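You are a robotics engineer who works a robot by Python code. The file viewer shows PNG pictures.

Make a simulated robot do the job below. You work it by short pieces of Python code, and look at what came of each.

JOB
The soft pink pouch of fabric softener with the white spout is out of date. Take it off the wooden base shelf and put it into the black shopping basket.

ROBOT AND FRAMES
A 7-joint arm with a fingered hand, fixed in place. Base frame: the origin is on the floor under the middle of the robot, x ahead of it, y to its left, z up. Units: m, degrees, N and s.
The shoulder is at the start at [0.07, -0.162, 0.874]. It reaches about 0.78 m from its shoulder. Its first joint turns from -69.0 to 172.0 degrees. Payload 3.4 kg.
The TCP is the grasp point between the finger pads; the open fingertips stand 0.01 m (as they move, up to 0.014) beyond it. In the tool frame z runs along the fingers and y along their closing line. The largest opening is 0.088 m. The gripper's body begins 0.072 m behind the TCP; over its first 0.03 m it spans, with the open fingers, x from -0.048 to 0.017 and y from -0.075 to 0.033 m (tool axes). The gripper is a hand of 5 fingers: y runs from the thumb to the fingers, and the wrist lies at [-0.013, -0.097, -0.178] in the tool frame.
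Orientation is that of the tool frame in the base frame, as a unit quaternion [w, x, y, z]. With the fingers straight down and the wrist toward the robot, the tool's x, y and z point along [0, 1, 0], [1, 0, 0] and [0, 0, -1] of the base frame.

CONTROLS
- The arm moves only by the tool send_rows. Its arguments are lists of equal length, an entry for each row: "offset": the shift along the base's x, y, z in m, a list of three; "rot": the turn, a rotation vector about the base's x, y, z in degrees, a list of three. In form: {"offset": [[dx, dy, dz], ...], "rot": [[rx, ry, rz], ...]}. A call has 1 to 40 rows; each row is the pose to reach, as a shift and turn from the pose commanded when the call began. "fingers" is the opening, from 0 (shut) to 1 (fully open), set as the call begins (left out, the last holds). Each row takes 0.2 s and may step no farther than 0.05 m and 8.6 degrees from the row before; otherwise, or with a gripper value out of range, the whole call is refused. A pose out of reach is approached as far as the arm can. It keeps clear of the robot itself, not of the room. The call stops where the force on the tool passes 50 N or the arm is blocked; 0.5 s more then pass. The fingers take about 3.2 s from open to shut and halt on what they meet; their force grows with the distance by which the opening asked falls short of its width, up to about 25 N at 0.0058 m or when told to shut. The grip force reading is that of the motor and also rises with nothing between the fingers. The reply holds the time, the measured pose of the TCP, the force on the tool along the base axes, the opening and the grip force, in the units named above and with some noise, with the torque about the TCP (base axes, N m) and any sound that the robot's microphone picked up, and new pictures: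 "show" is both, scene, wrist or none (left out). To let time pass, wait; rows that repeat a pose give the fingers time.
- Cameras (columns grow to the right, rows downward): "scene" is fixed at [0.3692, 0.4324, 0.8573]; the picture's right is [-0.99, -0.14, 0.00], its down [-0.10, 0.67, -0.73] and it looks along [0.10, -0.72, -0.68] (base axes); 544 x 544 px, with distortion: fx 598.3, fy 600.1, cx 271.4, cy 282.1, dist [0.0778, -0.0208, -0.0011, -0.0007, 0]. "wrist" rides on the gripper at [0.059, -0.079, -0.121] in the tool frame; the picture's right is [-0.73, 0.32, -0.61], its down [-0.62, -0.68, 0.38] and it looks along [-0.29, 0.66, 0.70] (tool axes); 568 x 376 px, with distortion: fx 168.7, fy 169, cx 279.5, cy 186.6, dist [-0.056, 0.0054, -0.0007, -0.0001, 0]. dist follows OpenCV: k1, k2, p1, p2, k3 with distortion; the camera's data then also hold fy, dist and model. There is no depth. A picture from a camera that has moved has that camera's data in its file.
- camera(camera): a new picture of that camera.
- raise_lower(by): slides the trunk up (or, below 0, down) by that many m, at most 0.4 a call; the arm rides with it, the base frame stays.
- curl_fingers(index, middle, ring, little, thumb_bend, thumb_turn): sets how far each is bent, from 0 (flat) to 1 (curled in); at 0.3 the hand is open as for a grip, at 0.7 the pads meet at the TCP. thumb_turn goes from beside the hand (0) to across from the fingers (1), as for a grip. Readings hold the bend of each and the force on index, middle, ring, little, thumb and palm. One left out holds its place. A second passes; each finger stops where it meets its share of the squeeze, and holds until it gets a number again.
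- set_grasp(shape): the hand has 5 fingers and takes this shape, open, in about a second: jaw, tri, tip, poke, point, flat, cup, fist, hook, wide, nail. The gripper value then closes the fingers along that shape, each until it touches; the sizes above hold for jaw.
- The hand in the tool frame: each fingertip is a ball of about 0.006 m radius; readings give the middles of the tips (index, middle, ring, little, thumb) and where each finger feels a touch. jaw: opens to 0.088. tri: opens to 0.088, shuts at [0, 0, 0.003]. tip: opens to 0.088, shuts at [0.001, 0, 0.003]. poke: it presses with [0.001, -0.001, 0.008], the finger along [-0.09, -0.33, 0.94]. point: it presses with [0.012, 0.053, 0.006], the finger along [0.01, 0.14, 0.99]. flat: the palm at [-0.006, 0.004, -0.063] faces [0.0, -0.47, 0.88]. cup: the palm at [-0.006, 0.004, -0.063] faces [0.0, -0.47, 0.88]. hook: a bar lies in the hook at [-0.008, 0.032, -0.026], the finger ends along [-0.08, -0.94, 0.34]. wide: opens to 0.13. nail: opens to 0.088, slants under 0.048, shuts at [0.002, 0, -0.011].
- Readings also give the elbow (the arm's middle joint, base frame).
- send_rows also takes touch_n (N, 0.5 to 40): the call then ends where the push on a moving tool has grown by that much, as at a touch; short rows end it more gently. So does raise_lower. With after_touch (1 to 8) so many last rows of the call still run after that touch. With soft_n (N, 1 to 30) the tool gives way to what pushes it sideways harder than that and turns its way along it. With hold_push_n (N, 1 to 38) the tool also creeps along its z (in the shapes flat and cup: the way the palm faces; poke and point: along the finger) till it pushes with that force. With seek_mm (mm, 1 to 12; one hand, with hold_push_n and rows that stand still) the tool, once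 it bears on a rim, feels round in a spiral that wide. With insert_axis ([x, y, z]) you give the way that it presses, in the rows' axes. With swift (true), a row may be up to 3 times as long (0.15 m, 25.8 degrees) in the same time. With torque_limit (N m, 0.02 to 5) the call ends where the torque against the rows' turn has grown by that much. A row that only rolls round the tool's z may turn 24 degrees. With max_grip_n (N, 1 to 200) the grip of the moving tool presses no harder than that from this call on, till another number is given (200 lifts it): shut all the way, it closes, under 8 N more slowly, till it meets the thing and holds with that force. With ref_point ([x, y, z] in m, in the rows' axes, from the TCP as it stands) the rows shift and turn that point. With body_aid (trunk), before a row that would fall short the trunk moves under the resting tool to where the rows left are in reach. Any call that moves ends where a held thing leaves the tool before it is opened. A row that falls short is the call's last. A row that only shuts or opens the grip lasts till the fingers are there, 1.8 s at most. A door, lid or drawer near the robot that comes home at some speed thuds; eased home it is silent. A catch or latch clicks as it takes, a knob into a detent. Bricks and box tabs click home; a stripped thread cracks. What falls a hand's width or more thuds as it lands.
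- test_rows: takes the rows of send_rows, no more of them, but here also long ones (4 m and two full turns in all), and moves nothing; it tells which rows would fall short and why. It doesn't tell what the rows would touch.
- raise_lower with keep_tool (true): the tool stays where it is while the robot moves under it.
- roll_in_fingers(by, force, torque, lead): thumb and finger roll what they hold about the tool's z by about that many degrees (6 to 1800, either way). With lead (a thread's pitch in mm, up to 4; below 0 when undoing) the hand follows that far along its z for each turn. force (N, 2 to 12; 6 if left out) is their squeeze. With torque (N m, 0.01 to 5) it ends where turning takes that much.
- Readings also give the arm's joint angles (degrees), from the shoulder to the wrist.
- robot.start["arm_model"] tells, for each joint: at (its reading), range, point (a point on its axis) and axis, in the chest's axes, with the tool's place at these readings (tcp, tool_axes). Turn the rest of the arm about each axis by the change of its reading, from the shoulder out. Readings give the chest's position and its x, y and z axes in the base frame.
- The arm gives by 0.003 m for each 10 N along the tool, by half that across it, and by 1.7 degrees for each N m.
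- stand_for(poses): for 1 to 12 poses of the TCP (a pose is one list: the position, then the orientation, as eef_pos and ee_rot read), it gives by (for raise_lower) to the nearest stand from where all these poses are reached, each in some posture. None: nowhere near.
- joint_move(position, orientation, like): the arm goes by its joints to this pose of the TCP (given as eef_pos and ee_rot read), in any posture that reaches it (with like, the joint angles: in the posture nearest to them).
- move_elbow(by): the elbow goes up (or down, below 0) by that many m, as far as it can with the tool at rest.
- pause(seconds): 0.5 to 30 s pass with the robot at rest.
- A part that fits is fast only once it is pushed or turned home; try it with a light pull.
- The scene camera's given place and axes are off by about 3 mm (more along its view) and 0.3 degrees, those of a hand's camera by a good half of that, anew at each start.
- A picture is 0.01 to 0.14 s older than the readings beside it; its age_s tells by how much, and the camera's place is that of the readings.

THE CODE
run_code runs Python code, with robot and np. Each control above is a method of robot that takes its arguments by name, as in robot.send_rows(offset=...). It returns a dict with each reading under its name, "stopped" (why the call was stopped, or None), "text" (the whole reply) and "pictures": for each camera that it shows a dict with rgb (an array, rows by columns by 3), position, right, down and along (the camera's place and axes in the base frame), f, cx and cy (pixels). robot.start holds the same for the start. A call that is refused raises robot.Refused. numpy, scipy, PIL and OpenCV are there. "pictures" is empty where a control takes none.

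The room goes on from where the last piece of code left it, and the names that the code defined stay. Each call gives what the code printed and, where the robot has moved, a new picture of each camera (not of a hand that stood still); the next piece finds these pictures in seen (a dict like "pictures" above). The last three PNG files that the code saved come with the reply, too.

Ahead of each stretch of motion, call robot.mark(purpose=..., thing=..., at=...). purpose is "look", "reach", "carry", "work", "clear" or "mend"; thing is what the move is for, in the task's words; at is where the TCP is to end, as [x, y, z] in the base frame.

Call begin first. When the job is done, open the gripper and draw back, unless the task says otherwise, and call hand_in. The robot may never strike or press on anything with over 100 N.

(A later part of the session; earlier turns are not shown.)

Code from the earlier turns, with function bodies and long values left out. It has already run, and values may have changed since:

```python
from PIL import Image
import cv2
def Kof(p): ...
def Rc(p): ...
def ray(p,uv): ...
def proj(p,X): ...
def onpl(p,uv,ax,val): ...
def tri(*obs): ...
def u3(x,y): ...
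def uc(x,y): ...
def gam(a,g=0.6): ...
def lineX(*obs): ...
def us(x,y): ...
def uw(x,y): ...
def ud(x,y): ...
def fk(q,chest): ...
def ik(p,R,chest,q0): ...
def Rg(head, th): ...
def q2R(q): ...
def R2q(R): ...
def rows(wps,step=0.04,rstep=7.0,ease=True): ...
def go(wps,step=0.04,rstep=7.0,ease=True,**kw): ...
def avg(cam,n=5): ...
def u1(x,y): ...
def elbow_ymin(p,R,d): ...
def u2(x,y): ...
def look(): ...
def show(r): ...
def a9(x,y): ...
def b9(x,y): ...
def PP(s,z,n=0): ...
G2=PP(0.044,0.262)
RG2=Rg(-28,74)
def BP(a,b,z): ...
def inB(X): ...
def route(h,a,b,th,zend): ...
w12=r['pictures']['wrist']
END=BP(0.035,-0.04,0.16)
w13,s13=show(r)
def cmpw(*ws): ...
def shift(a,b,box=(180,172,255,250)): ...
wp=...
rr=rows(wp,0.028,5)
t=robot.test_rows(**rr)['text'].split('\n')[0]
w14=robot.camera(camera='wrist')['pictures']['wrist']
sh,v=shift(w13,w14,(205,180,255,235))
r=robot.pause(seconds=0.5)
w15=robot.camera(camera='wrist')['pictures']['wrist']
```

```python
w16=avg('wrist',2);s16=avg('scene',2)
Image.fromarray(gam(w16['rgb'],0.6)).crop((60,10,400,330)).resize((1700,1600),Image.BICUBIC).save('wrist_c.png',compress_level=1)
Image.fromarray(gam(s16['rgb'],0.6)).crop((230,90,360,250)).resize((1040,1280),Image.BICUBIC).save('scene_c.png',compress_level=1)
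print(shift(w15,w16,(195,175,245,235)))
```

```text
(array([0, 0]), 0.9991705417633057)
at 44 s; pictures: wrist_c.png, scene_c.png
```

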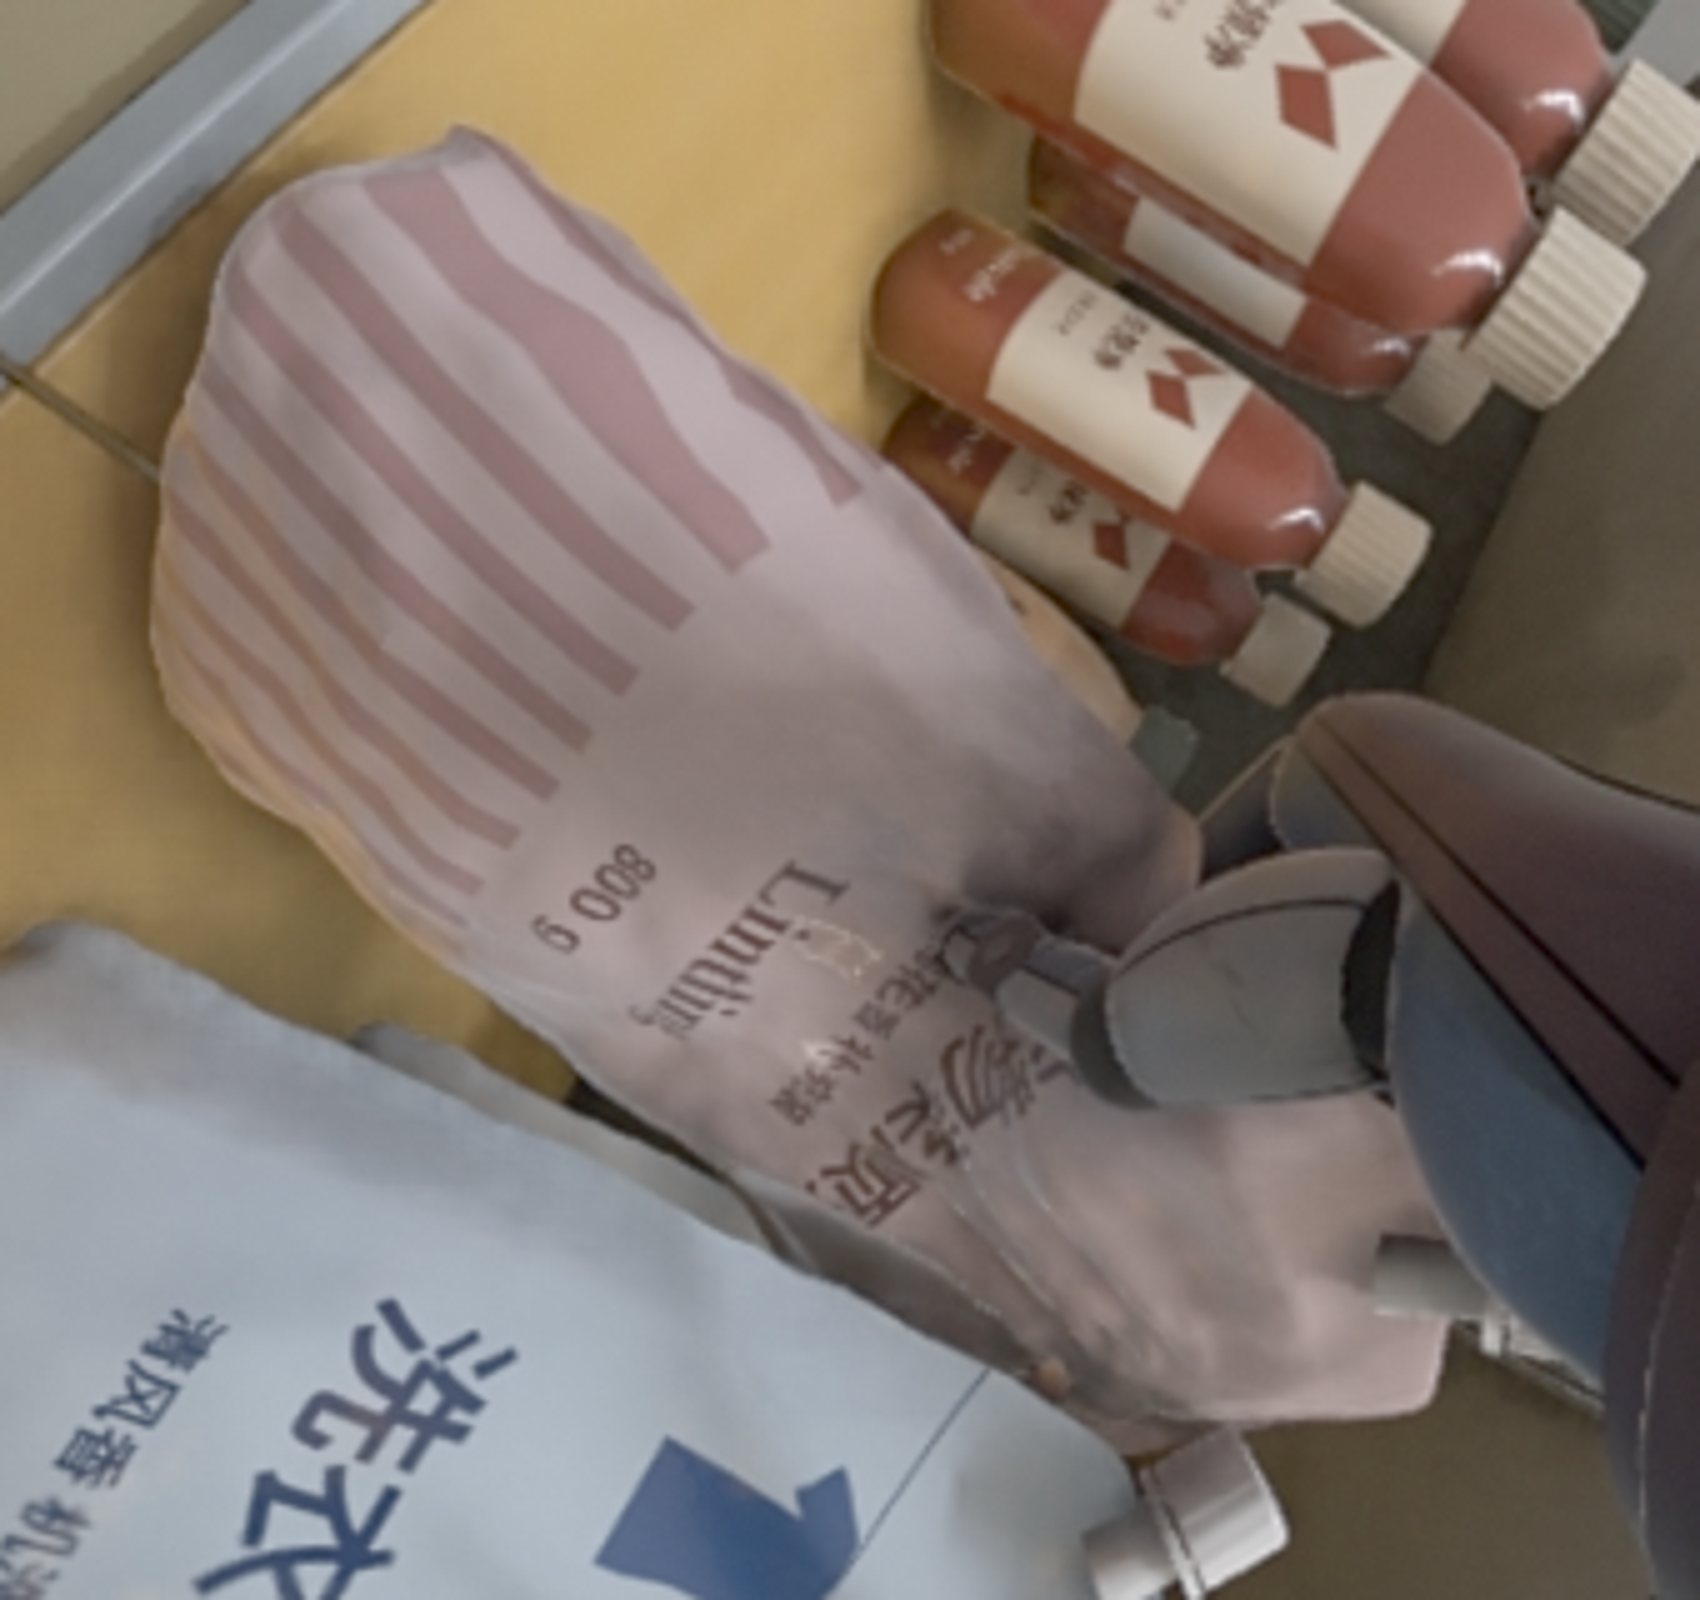

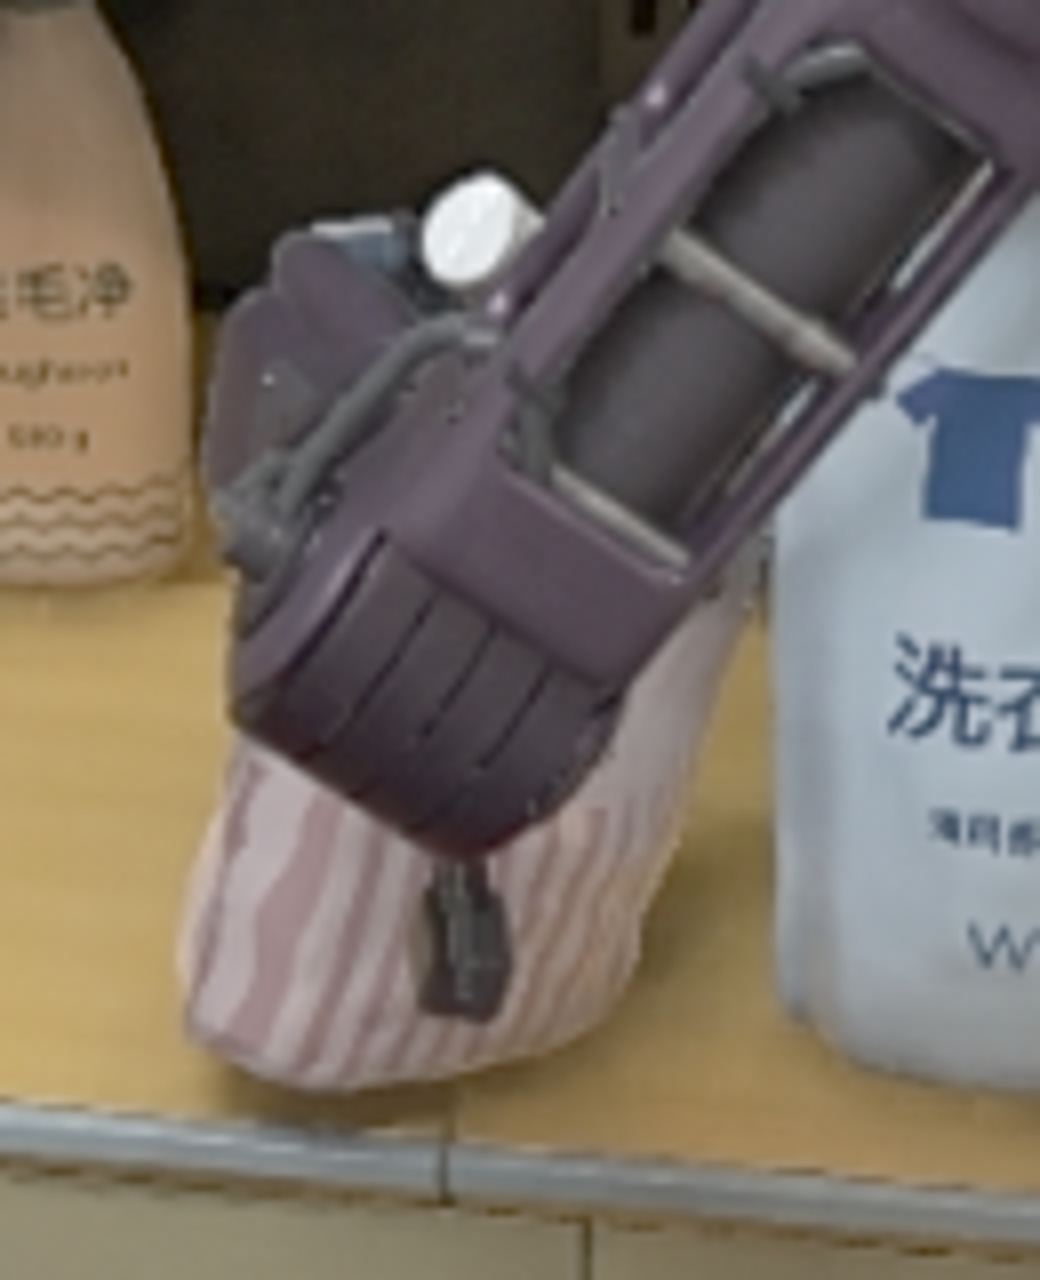

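```python
def a6(x,y): return (230+(x+.5)/8-.5,90+(y+.5)/8-.5)
def b6(x,y): return (60+(x+.5)/5-.5,10+(y+.5)/5-.5)
for n,(a,b) in dict(corner=((188,1030),(455,128)),stripebot=((240,1055),(402,175)),stripe2bot=((290,1075),(285,210)),bulge=((285,915),(575,345)),seamtop=((255,765),(848,492))).items():
    print(n,tri((s16,a6(*a)),(w16,b6(*b))))
print('base',[onpl(s16,a6(*uv),2,0.124) for uv in [(480,1065),(560,1042),(600,1015),(638,965)]],[onpl(w16,b6(*uv),2,0.124) for uv in [(155,600),(170,700),(240,790)]])
for z in (0.36,0.37,0.38,0.39):print(onpl(s16,a6(468,232),2,z),onpl(w16,b6(1440,1400),2,z),onpl(w16,b6(1380,1275),2,z-0.02))
```

```text
corner (array([ 0.5387, -0.4973,  0.1474]), [0.0017, 0.0017])
stripebot (array([ 0.5273, -0.4988,  0.1425]), [0.0006, 0.0006])
stripe2bot (array([ 0.5132, -0.4976,  0.1368]), [0.0015, 0.0015])
bulge (array([ 0.5145, -0.4935,  0.1876]), [0.0009, 0.0009])
seamtop (array([ 0.5221, -0.5029,  0.2252]), [0.0014, 0.0014])
base [array([ 0.4705, -0.5266,  0.124 ]), array([ 0.4516, -0.5389,  0.124 ]), array([ 0.4428, -0.5516,  0.124 ]), array([ 0.4353, -0.5742,  0.124 ])] [array([ 0.4536, -0.5353,  0.124 ]), array([ 0.4388, -0.5504,  0.124 ]), array([ 0.4272, -0.5777,  0.124 ])]
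[ 0.4757 -0.5066  0.36  ] [ 0.4458 -0.4846  0.36  ] [ 0.4563 -0.4761  0.34  ]
[ 0.4735 -0.4877  0.37  ] [ 0.4444 -0.4977  0.37  ] [ 0.4562 -0.4922  0.35  ]
[ 0.4714 -0.4688  0.38  ] [ 0.4429 -0.5108  0.38  ] [ 0.456  -0.5082  0.36  ]
[ 0.4693 -0.4499  0.39  ] [ 0.4415 -0.5239  0.39  ] [ 0.4558 -0.5243  0.37  ]
at 44 s; pictures: none, as the robot has not moved
```

```python
for p,R in [([0.503,-0.528,0.275],Rg(-40,66)),([0.500,-0.528,0.275],Rg(-35,64)),([0.500,-0.528,0.275],Rg(-38,60)),([0.502,-0.528,0.305],Rg(-40,66)),([0.502,-0.528,0.31],Rg(-42,66))]:
    W=np.array(p)+R@[-0.013,-0.097,-0.178]
    print(p,np.linalg.norm(W-[0.071,-0.162,0.673]).round(3),robot.test_rows(**rows([(p,R)],0.01,3))['text'].split('\n')[0])
```

```text
[0.503, -0.528, 0.275] 0.585 would fall short: row 6, 7 (row 6: the arm is stretched; short by 0.007 m and 2.0 degrees; the last pose is in reach with the trunk moved by -0.15 m; with body_aid the robot looks for a place from which the rows are in reach)
[0.5, -0.528, 0.275] 0.566 every row is in reach
[0.5, -0.528, 0.275] 0.567 every row is in reach
[0.502, -0.528, 0.305] 0.569 every row is in reach
[0.502, -0.528, 0.31] 0.572 every row is in reach
at 44 s; pictures: scene, wrist
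```

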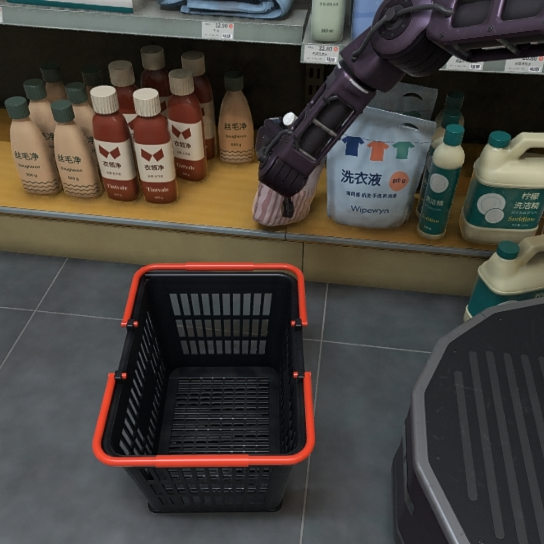

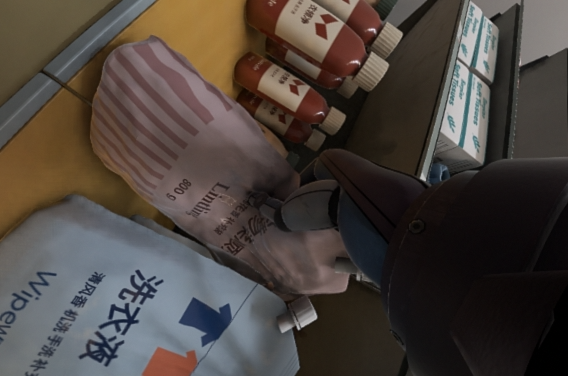

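```python
G3=np.array([0.499,-0.528,0.279]);RG3=Rg(-35,65)
robot.mark(purpose='mend',thing='soft pink pouch of fabric softener',at=G3.tolist())
r=go([(G3,RG3)],0.01,3)
r=robot.curl_fingers(index=0.46,middle=0.46,ring=0.46,little=0.46,thumb_bend=0.46,thumb_turn=1.0);print(r['text'])
def snap(): return show(dict(pictures=dict(wrist=robot.camera(camera='wrist')['pictures']['wrist'],scene=robot.camera(camera='scene')['pictures']['scene'])))
w17,s17=snap()
```

```text
t: 46.1
eef_pos: [0.4991, -0.5278, 0.2817]
ee_rot: [0.248, 0.747, 0.389, -0.48]
force: [-0.2, 0.9, -1.2]
wrist_torque: [0.05, 0.2, 0.01]
width: 0.0001
grip_force: 15.4
shape: jaw
bend: [0.74, 0.74, 0.72, 0.72, 0.73, 0.86]
finger forces: [0.1, 0.0, 0.0, 0.0, 0.0, 0.0]
fingertips: [[0.0043, -0.0086, -0.0013], [-0.0075, -0.0076, -0.0001], [-0.0232, -0.002, -0.0006], [-0.0347, 0.0004, -0.0105], [0.0248, 0.0051, -0.004]]
joint angles: [64.0, 31.1, -125.0, 31.8, 41.2, -69.5, 55.8]
elbow: [0.3084, -0.3032, 0.539]
joints allow a turn about the tool's z of: [10.0, -50.0]
trunk travel left (down, up): [-0.16, 0.78]
chest position: [0.0014, -0.0004, 0.6746]
chest axes: [[1.0, 0.0, -0.0011], [0.0, 1.0, 0.002], [0.0011, -0.002, 1.0]]
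t: 47.5
eef_pos: [0.4995, -0.5278, 0.2831]
ee_rot: [0.25, 0.749, 0.388, -0.475]
force: [1.6, 2.0, 5.0]
mean force: [1.54, 1.61, 3.23]
wrist_torque: [-0.01, 0.04, -0.04]
width: 0.0129
grip_force: 0.0
shape: fingers
bend: [0.73, 0.67, 0.64, 0.49, 0.55, 0.99]
finger forces: [0.0, 0.0, 0.1, 0.0, 0.0, 0.0]
fingertips: [[0.0038, -0.0067, 0.0005], [-0.009, 0.0108, 0.0017], [-0.0224, 0.0127, 0.0], [-0.0396, 0.0278, -0.0076], [0.0008, -0.0338, 0.0028]]
joint angles: [64.1, 31.0, -125.0, 31.8, 41.0, -69.5, 56.2]
elbow: [0.3084, -0.3032, 0.539]
trunk travel left (down, up): [-0.16, 0.78]
chest position: [0.0011, 0.0001, 0.6746]
chest axes: [[1.0, 0.0001, -0.0005], [-0.0001, 1.0, 0.0012], [0.0005, -0.0012, 1.0]]
at 48 s; pictures: scene, wrist, wrist_c.png, scene_c.png
```

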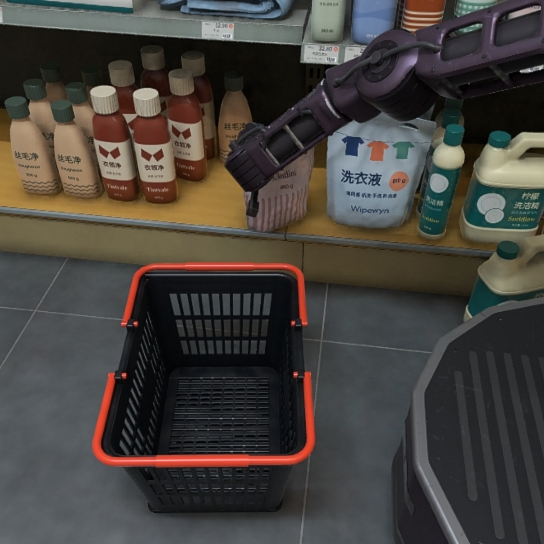

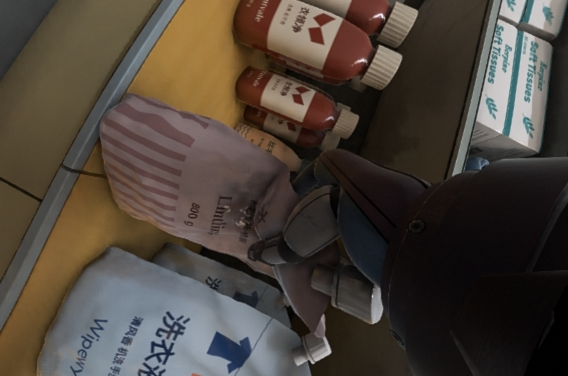

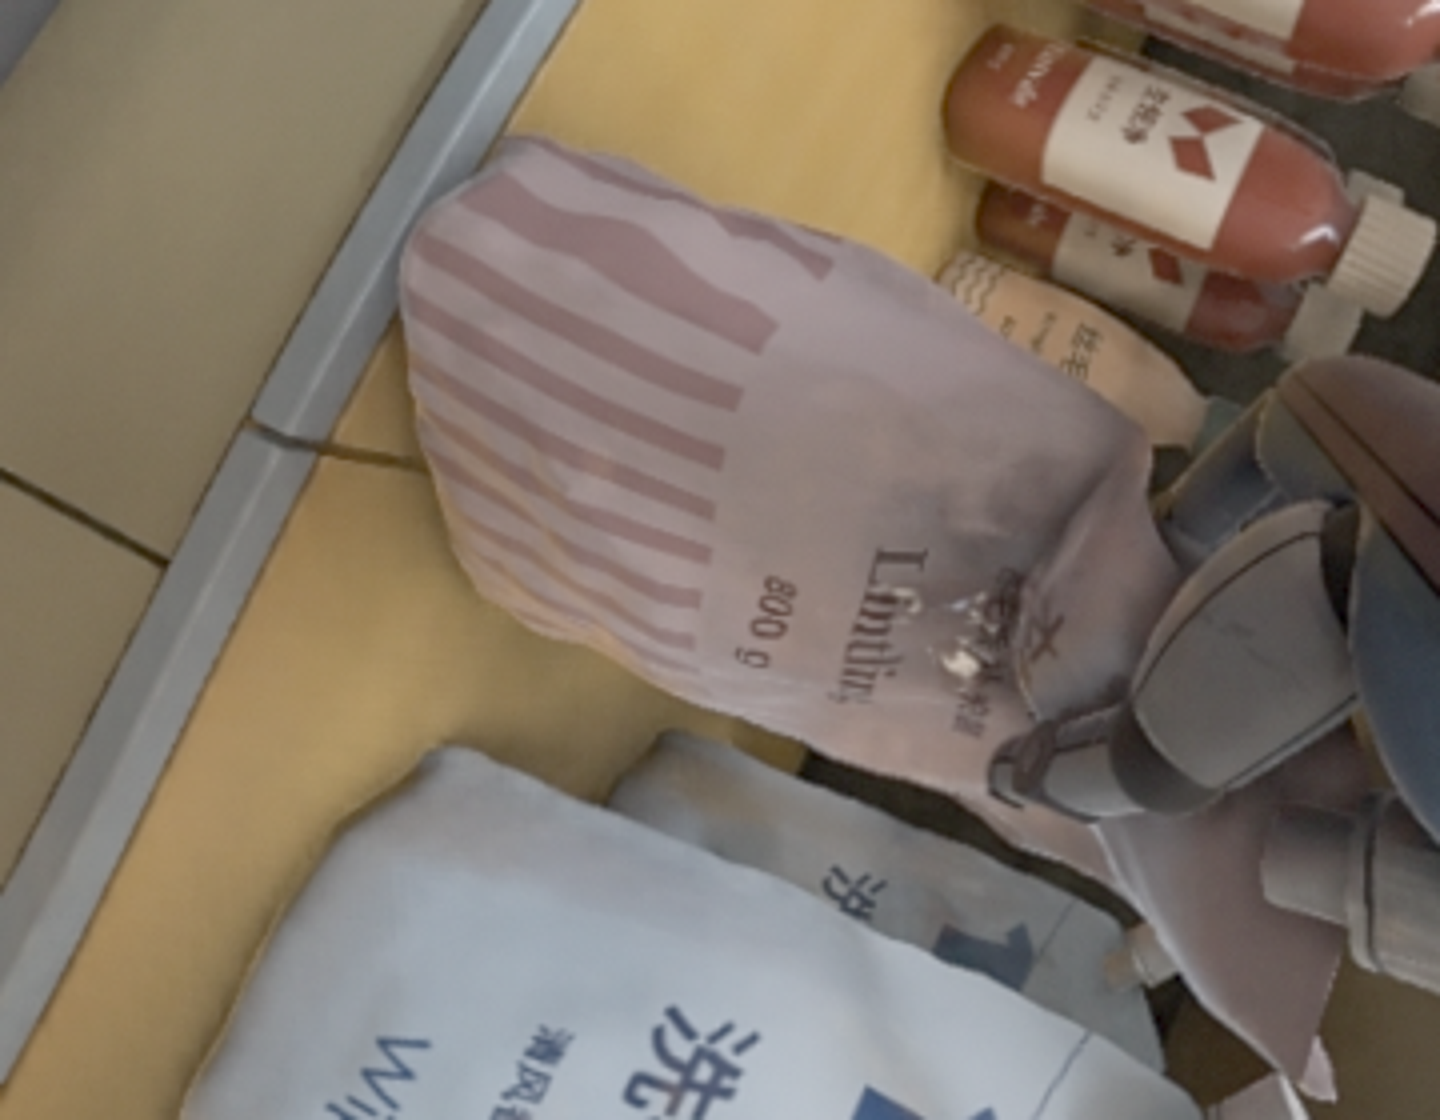

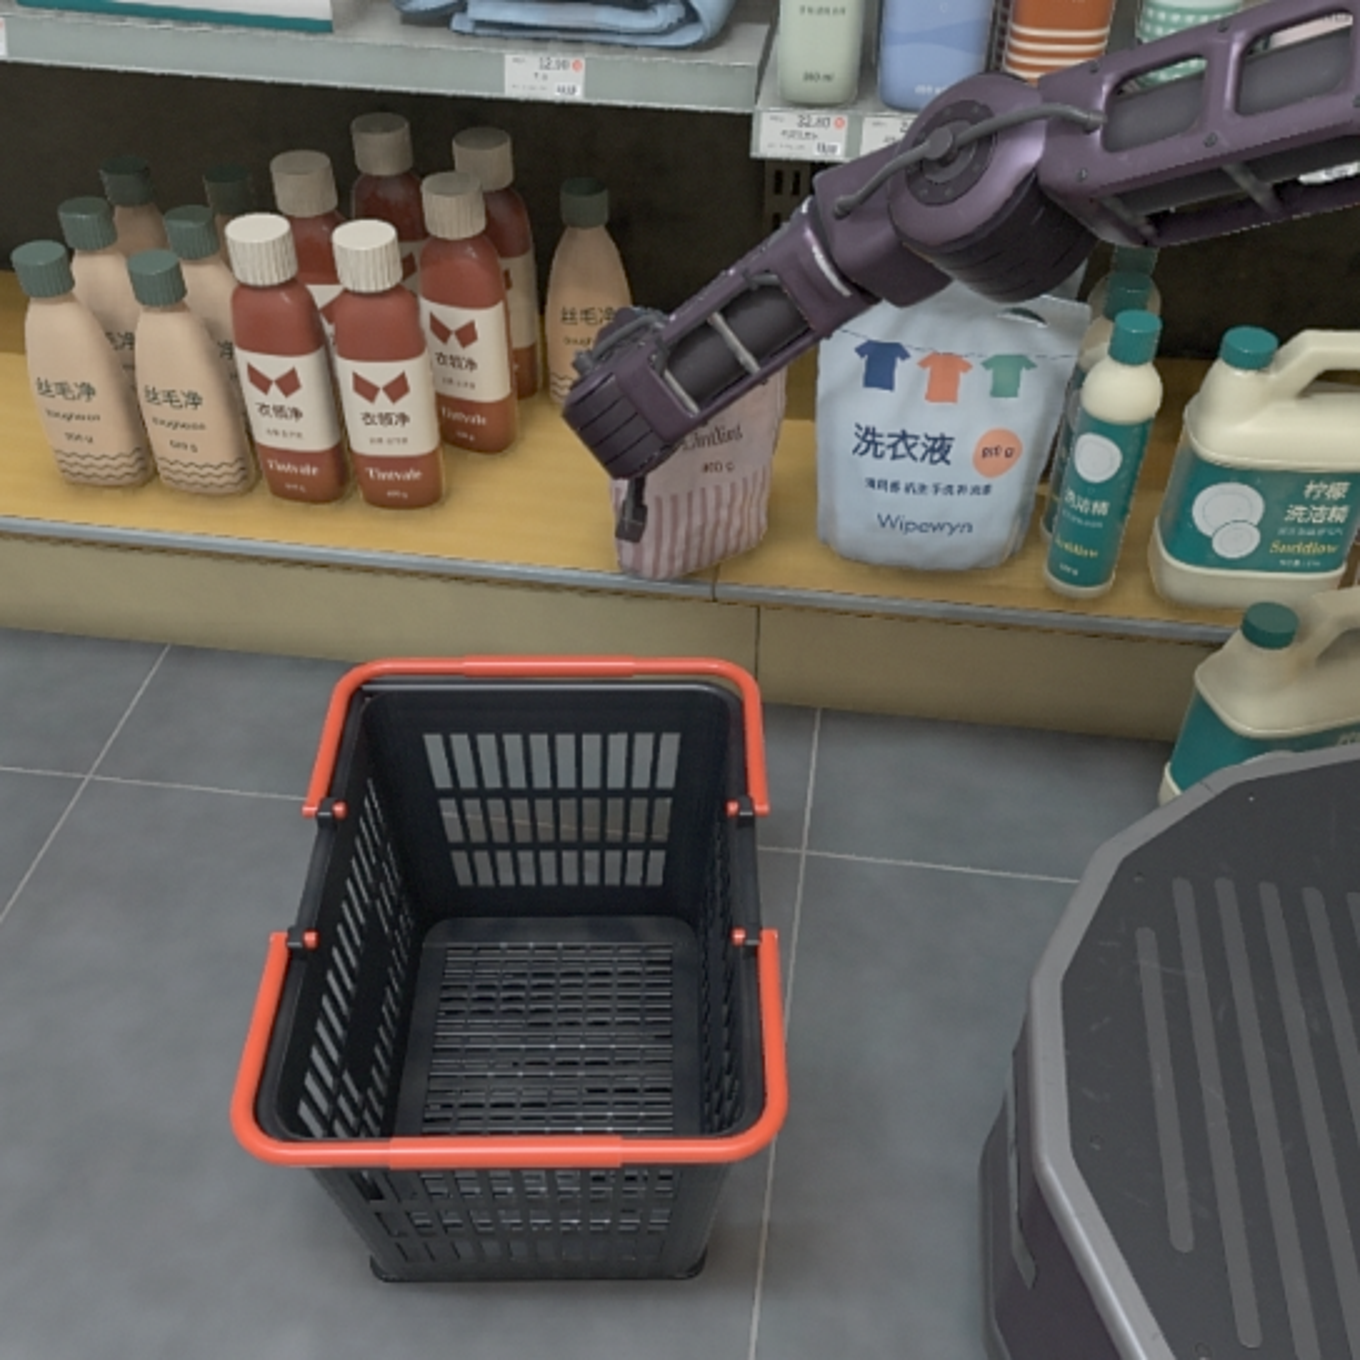

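```python
r=robot.pause(seconds=0.5);print(r['text'])
w18,s18=snap()
Image.fromarray(gam(w18['rgb'],0.55)).crop((190,140,400,360)).resize((1260,1320),Image.BICUBIC).save('cmp.png',compress_level=1)
```

```text
t: 49.0
eef_pos: [0.4993, -0.528, 0.2833]
ee_rot: [0.25, 0.749, 0.388, -0.475]
force: [3.0, 2.0, 4.8]
mean force: [1.67, 2.02, 4.97]
wrist_torque: [-0.01, 0.01, -0.04]
width: 0.0169
grip_force: 0.0
shape: fingers
bend: [0.73, 0.46, 0.46, 0.44, 0.47, 1.0]
finger forces: [0.1, 0.1, 0.0, 0.0, 0.1, 0.1]
fingertips: [[0.0034, -0.002, -0.0002], [-0.0091, 0.0323, 0.004], [-0.0238, 0.0339, 0.0003], [-0.0365, 0.0368, -0.0101], [0.0004, -0.0338, 0.0038]]
joint angles: [64.1, 31.1, -125.0, 31.9, 41.0, -69.5, 56.3]
elbow: [0.3084, -0.3032, 0.539]
trunk travel left (down, up): [-0.16, 0.78]
chest position: [0.001, 0.0001, 0.6746]
chest axes: [[1.0, 0.0, -0.0004], [0.0, 1.0, 0.0012], [0.0004, -0.0012, 1.0]]
at 49 s; pictures: scene, wrist, wrist_c.png, scene_c.png, cmp.png
```

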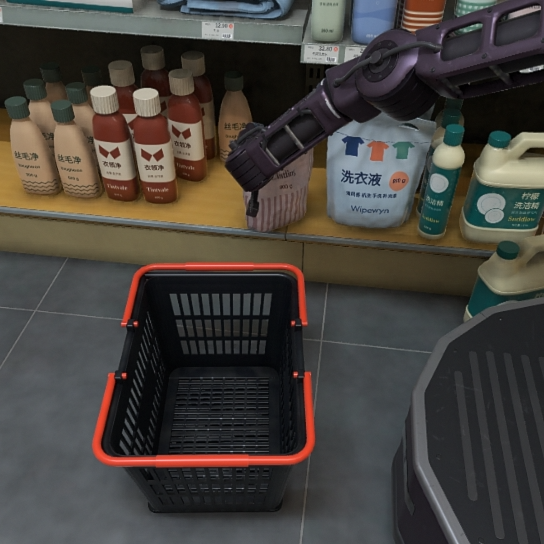

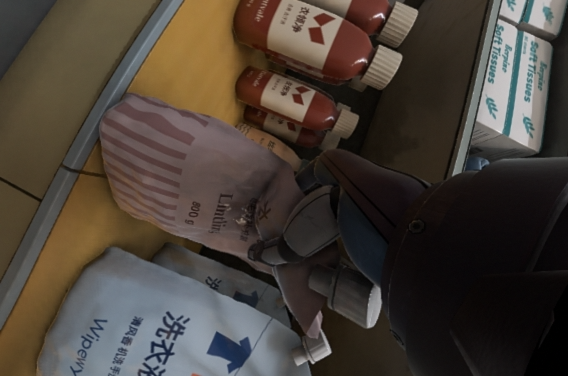

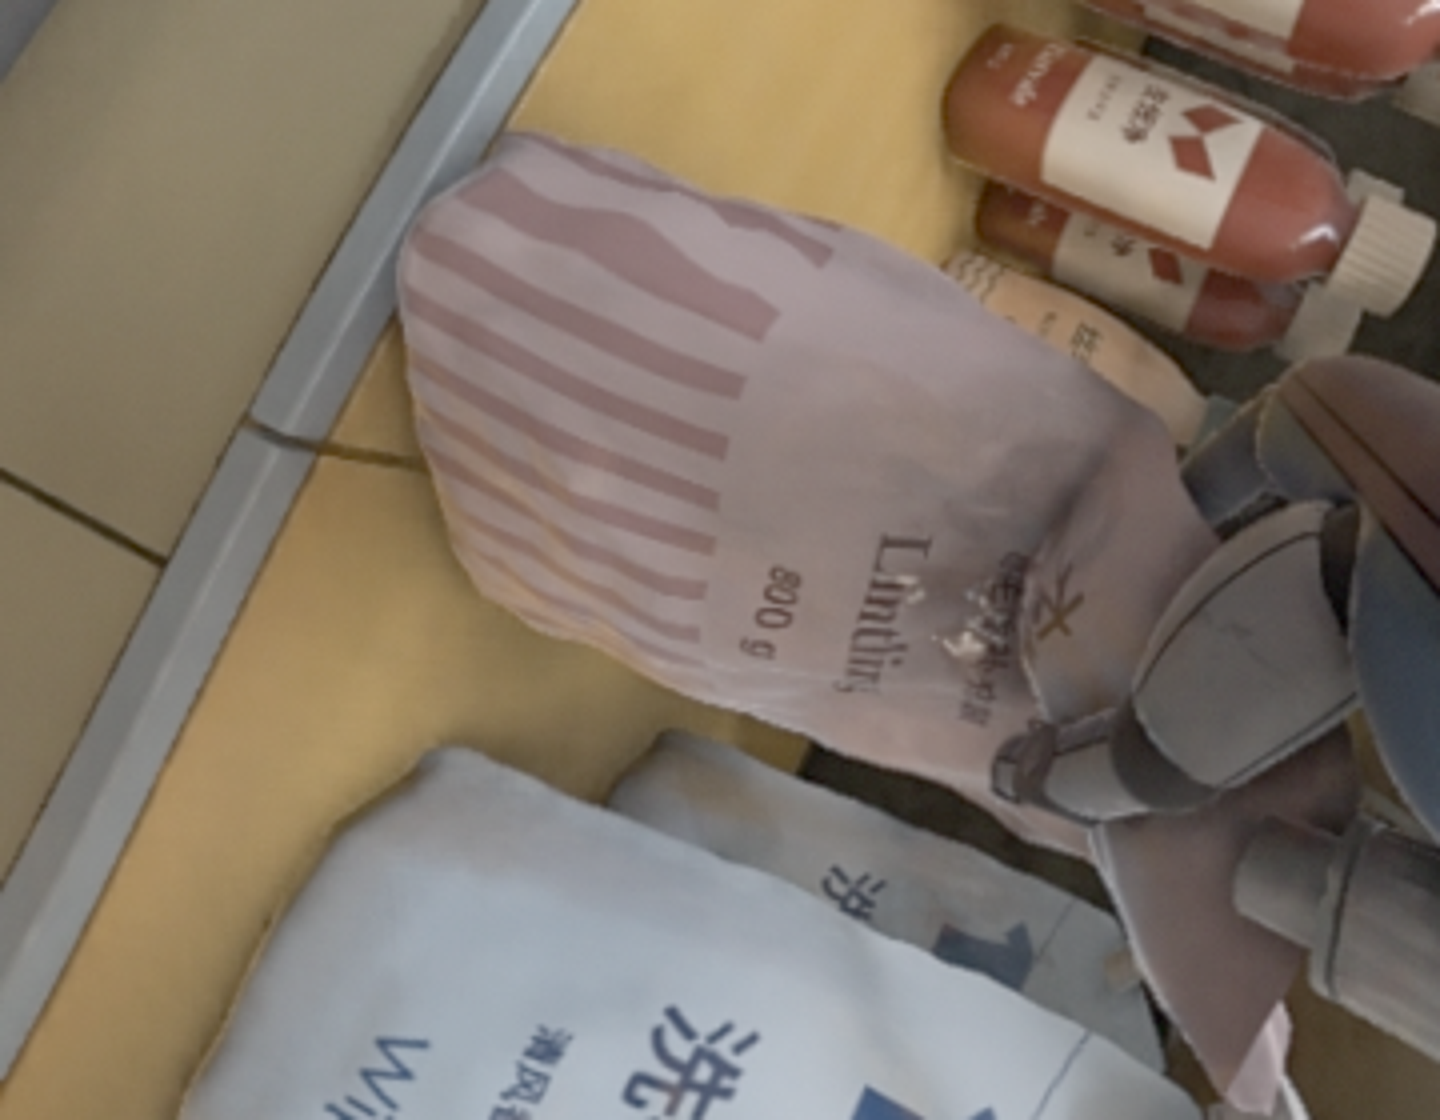

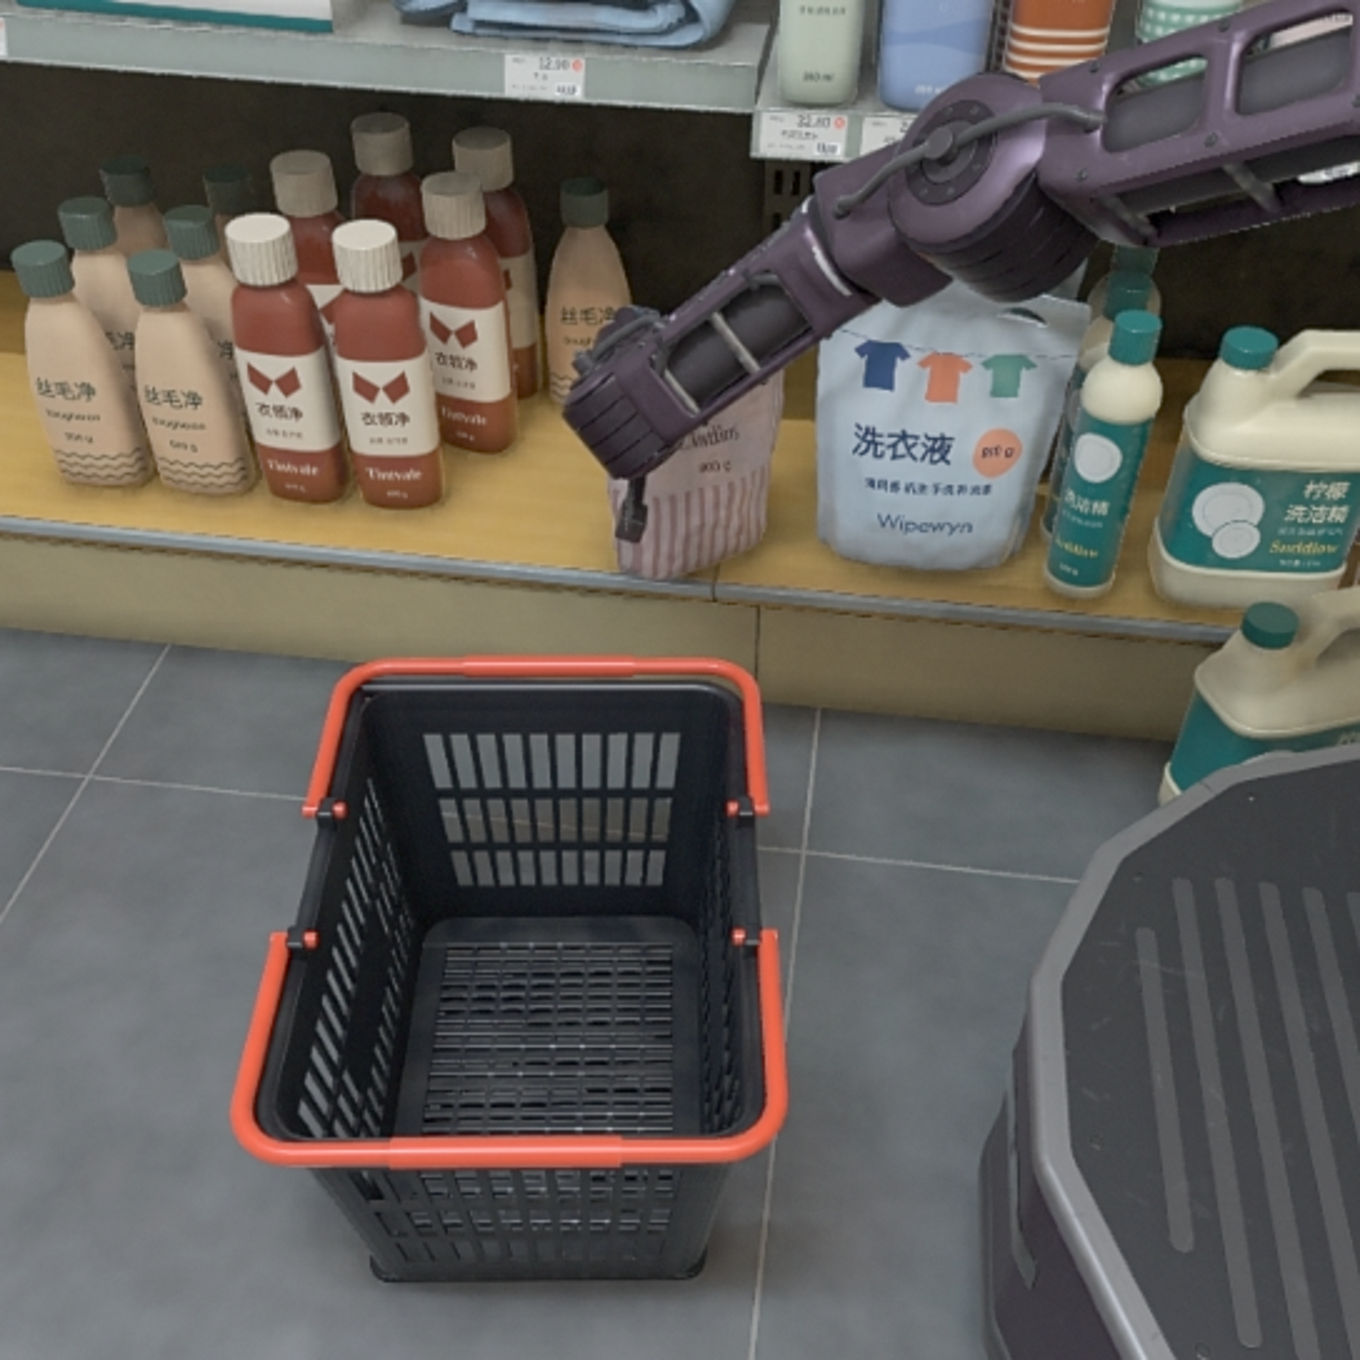

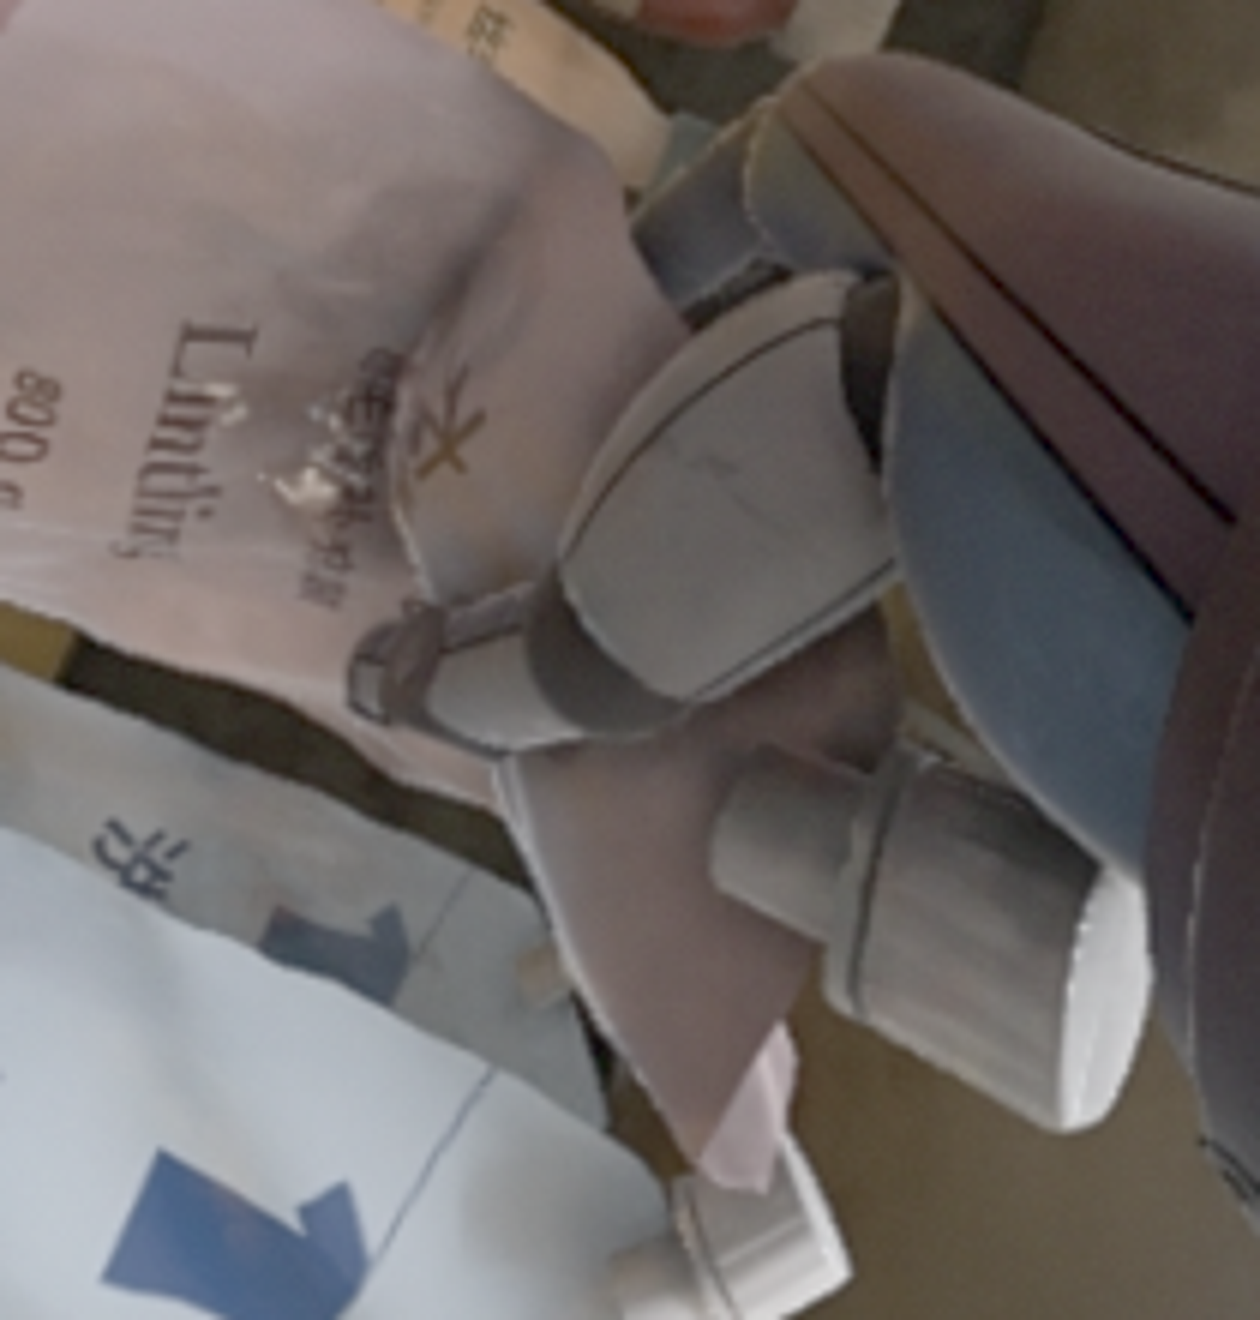

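```python
robot.mark(purpose='mend',thing='soft pink pouch of fabric softener',at=[0.495,-0.535,0.30])
r=go([(G3+[0.004,0.003,0.008],Rg(-37,63))],0.003,1,fingers=0.8,show='both');w19,s19=show(r)
Image.fromarray(gam(w19['rgb'],0.55)).crop((190,140,400,360)).resize((1260,1320),Image.BICUBIC).save('cmp.png',compress_level=1)
```

```text
t: 51.0
eef_pos: [0.5033, -0.5244, 0.2884]
ee_rot: [0.236, 0.761, 0.382, -0.469]
force: [-0.1, -0.9, -0.3]
wrist_torque: [0.01, -0.01, 0.01]
width: 0.0723
grip_force: 0.1
shape: jaw
bend: [0.38, 0.38, 0.38, 0.38, 0.37, 0.98]
finger forces: [0.0, 0.1, 0.0, 0.0, 0.1, 0.0]
fingertips: [[0.0053, 0.0404, 0.002], [-0.0088, 0.0413, 0.0026], [-0.023, 0.0412, 0.0], [-0.0353, 0.0425, -0.0118], [0.0012, -0.0423, 0.0041]]
joint angles: [64.9, 31.0, -123.5, 31.2, 42.3, -69.9, 55.1]
elbow: [0.3121, -0.3, 0.5407]
joints allow a turn about the tool's z of: [10.0, -50.0]
trunk travel left (down, up): [-0.16, 0.78]
chest position: [0.0014, -0.0003, 0.6746]
chest axes: [[1.0, 0.0, -0.001], [0.0, 1.0, 0.002], [0.001, -0.002, 1.0]]
at 51 s; pictures: scene, wrist, wrist_c.png, scene_c.png, cmp.png
```

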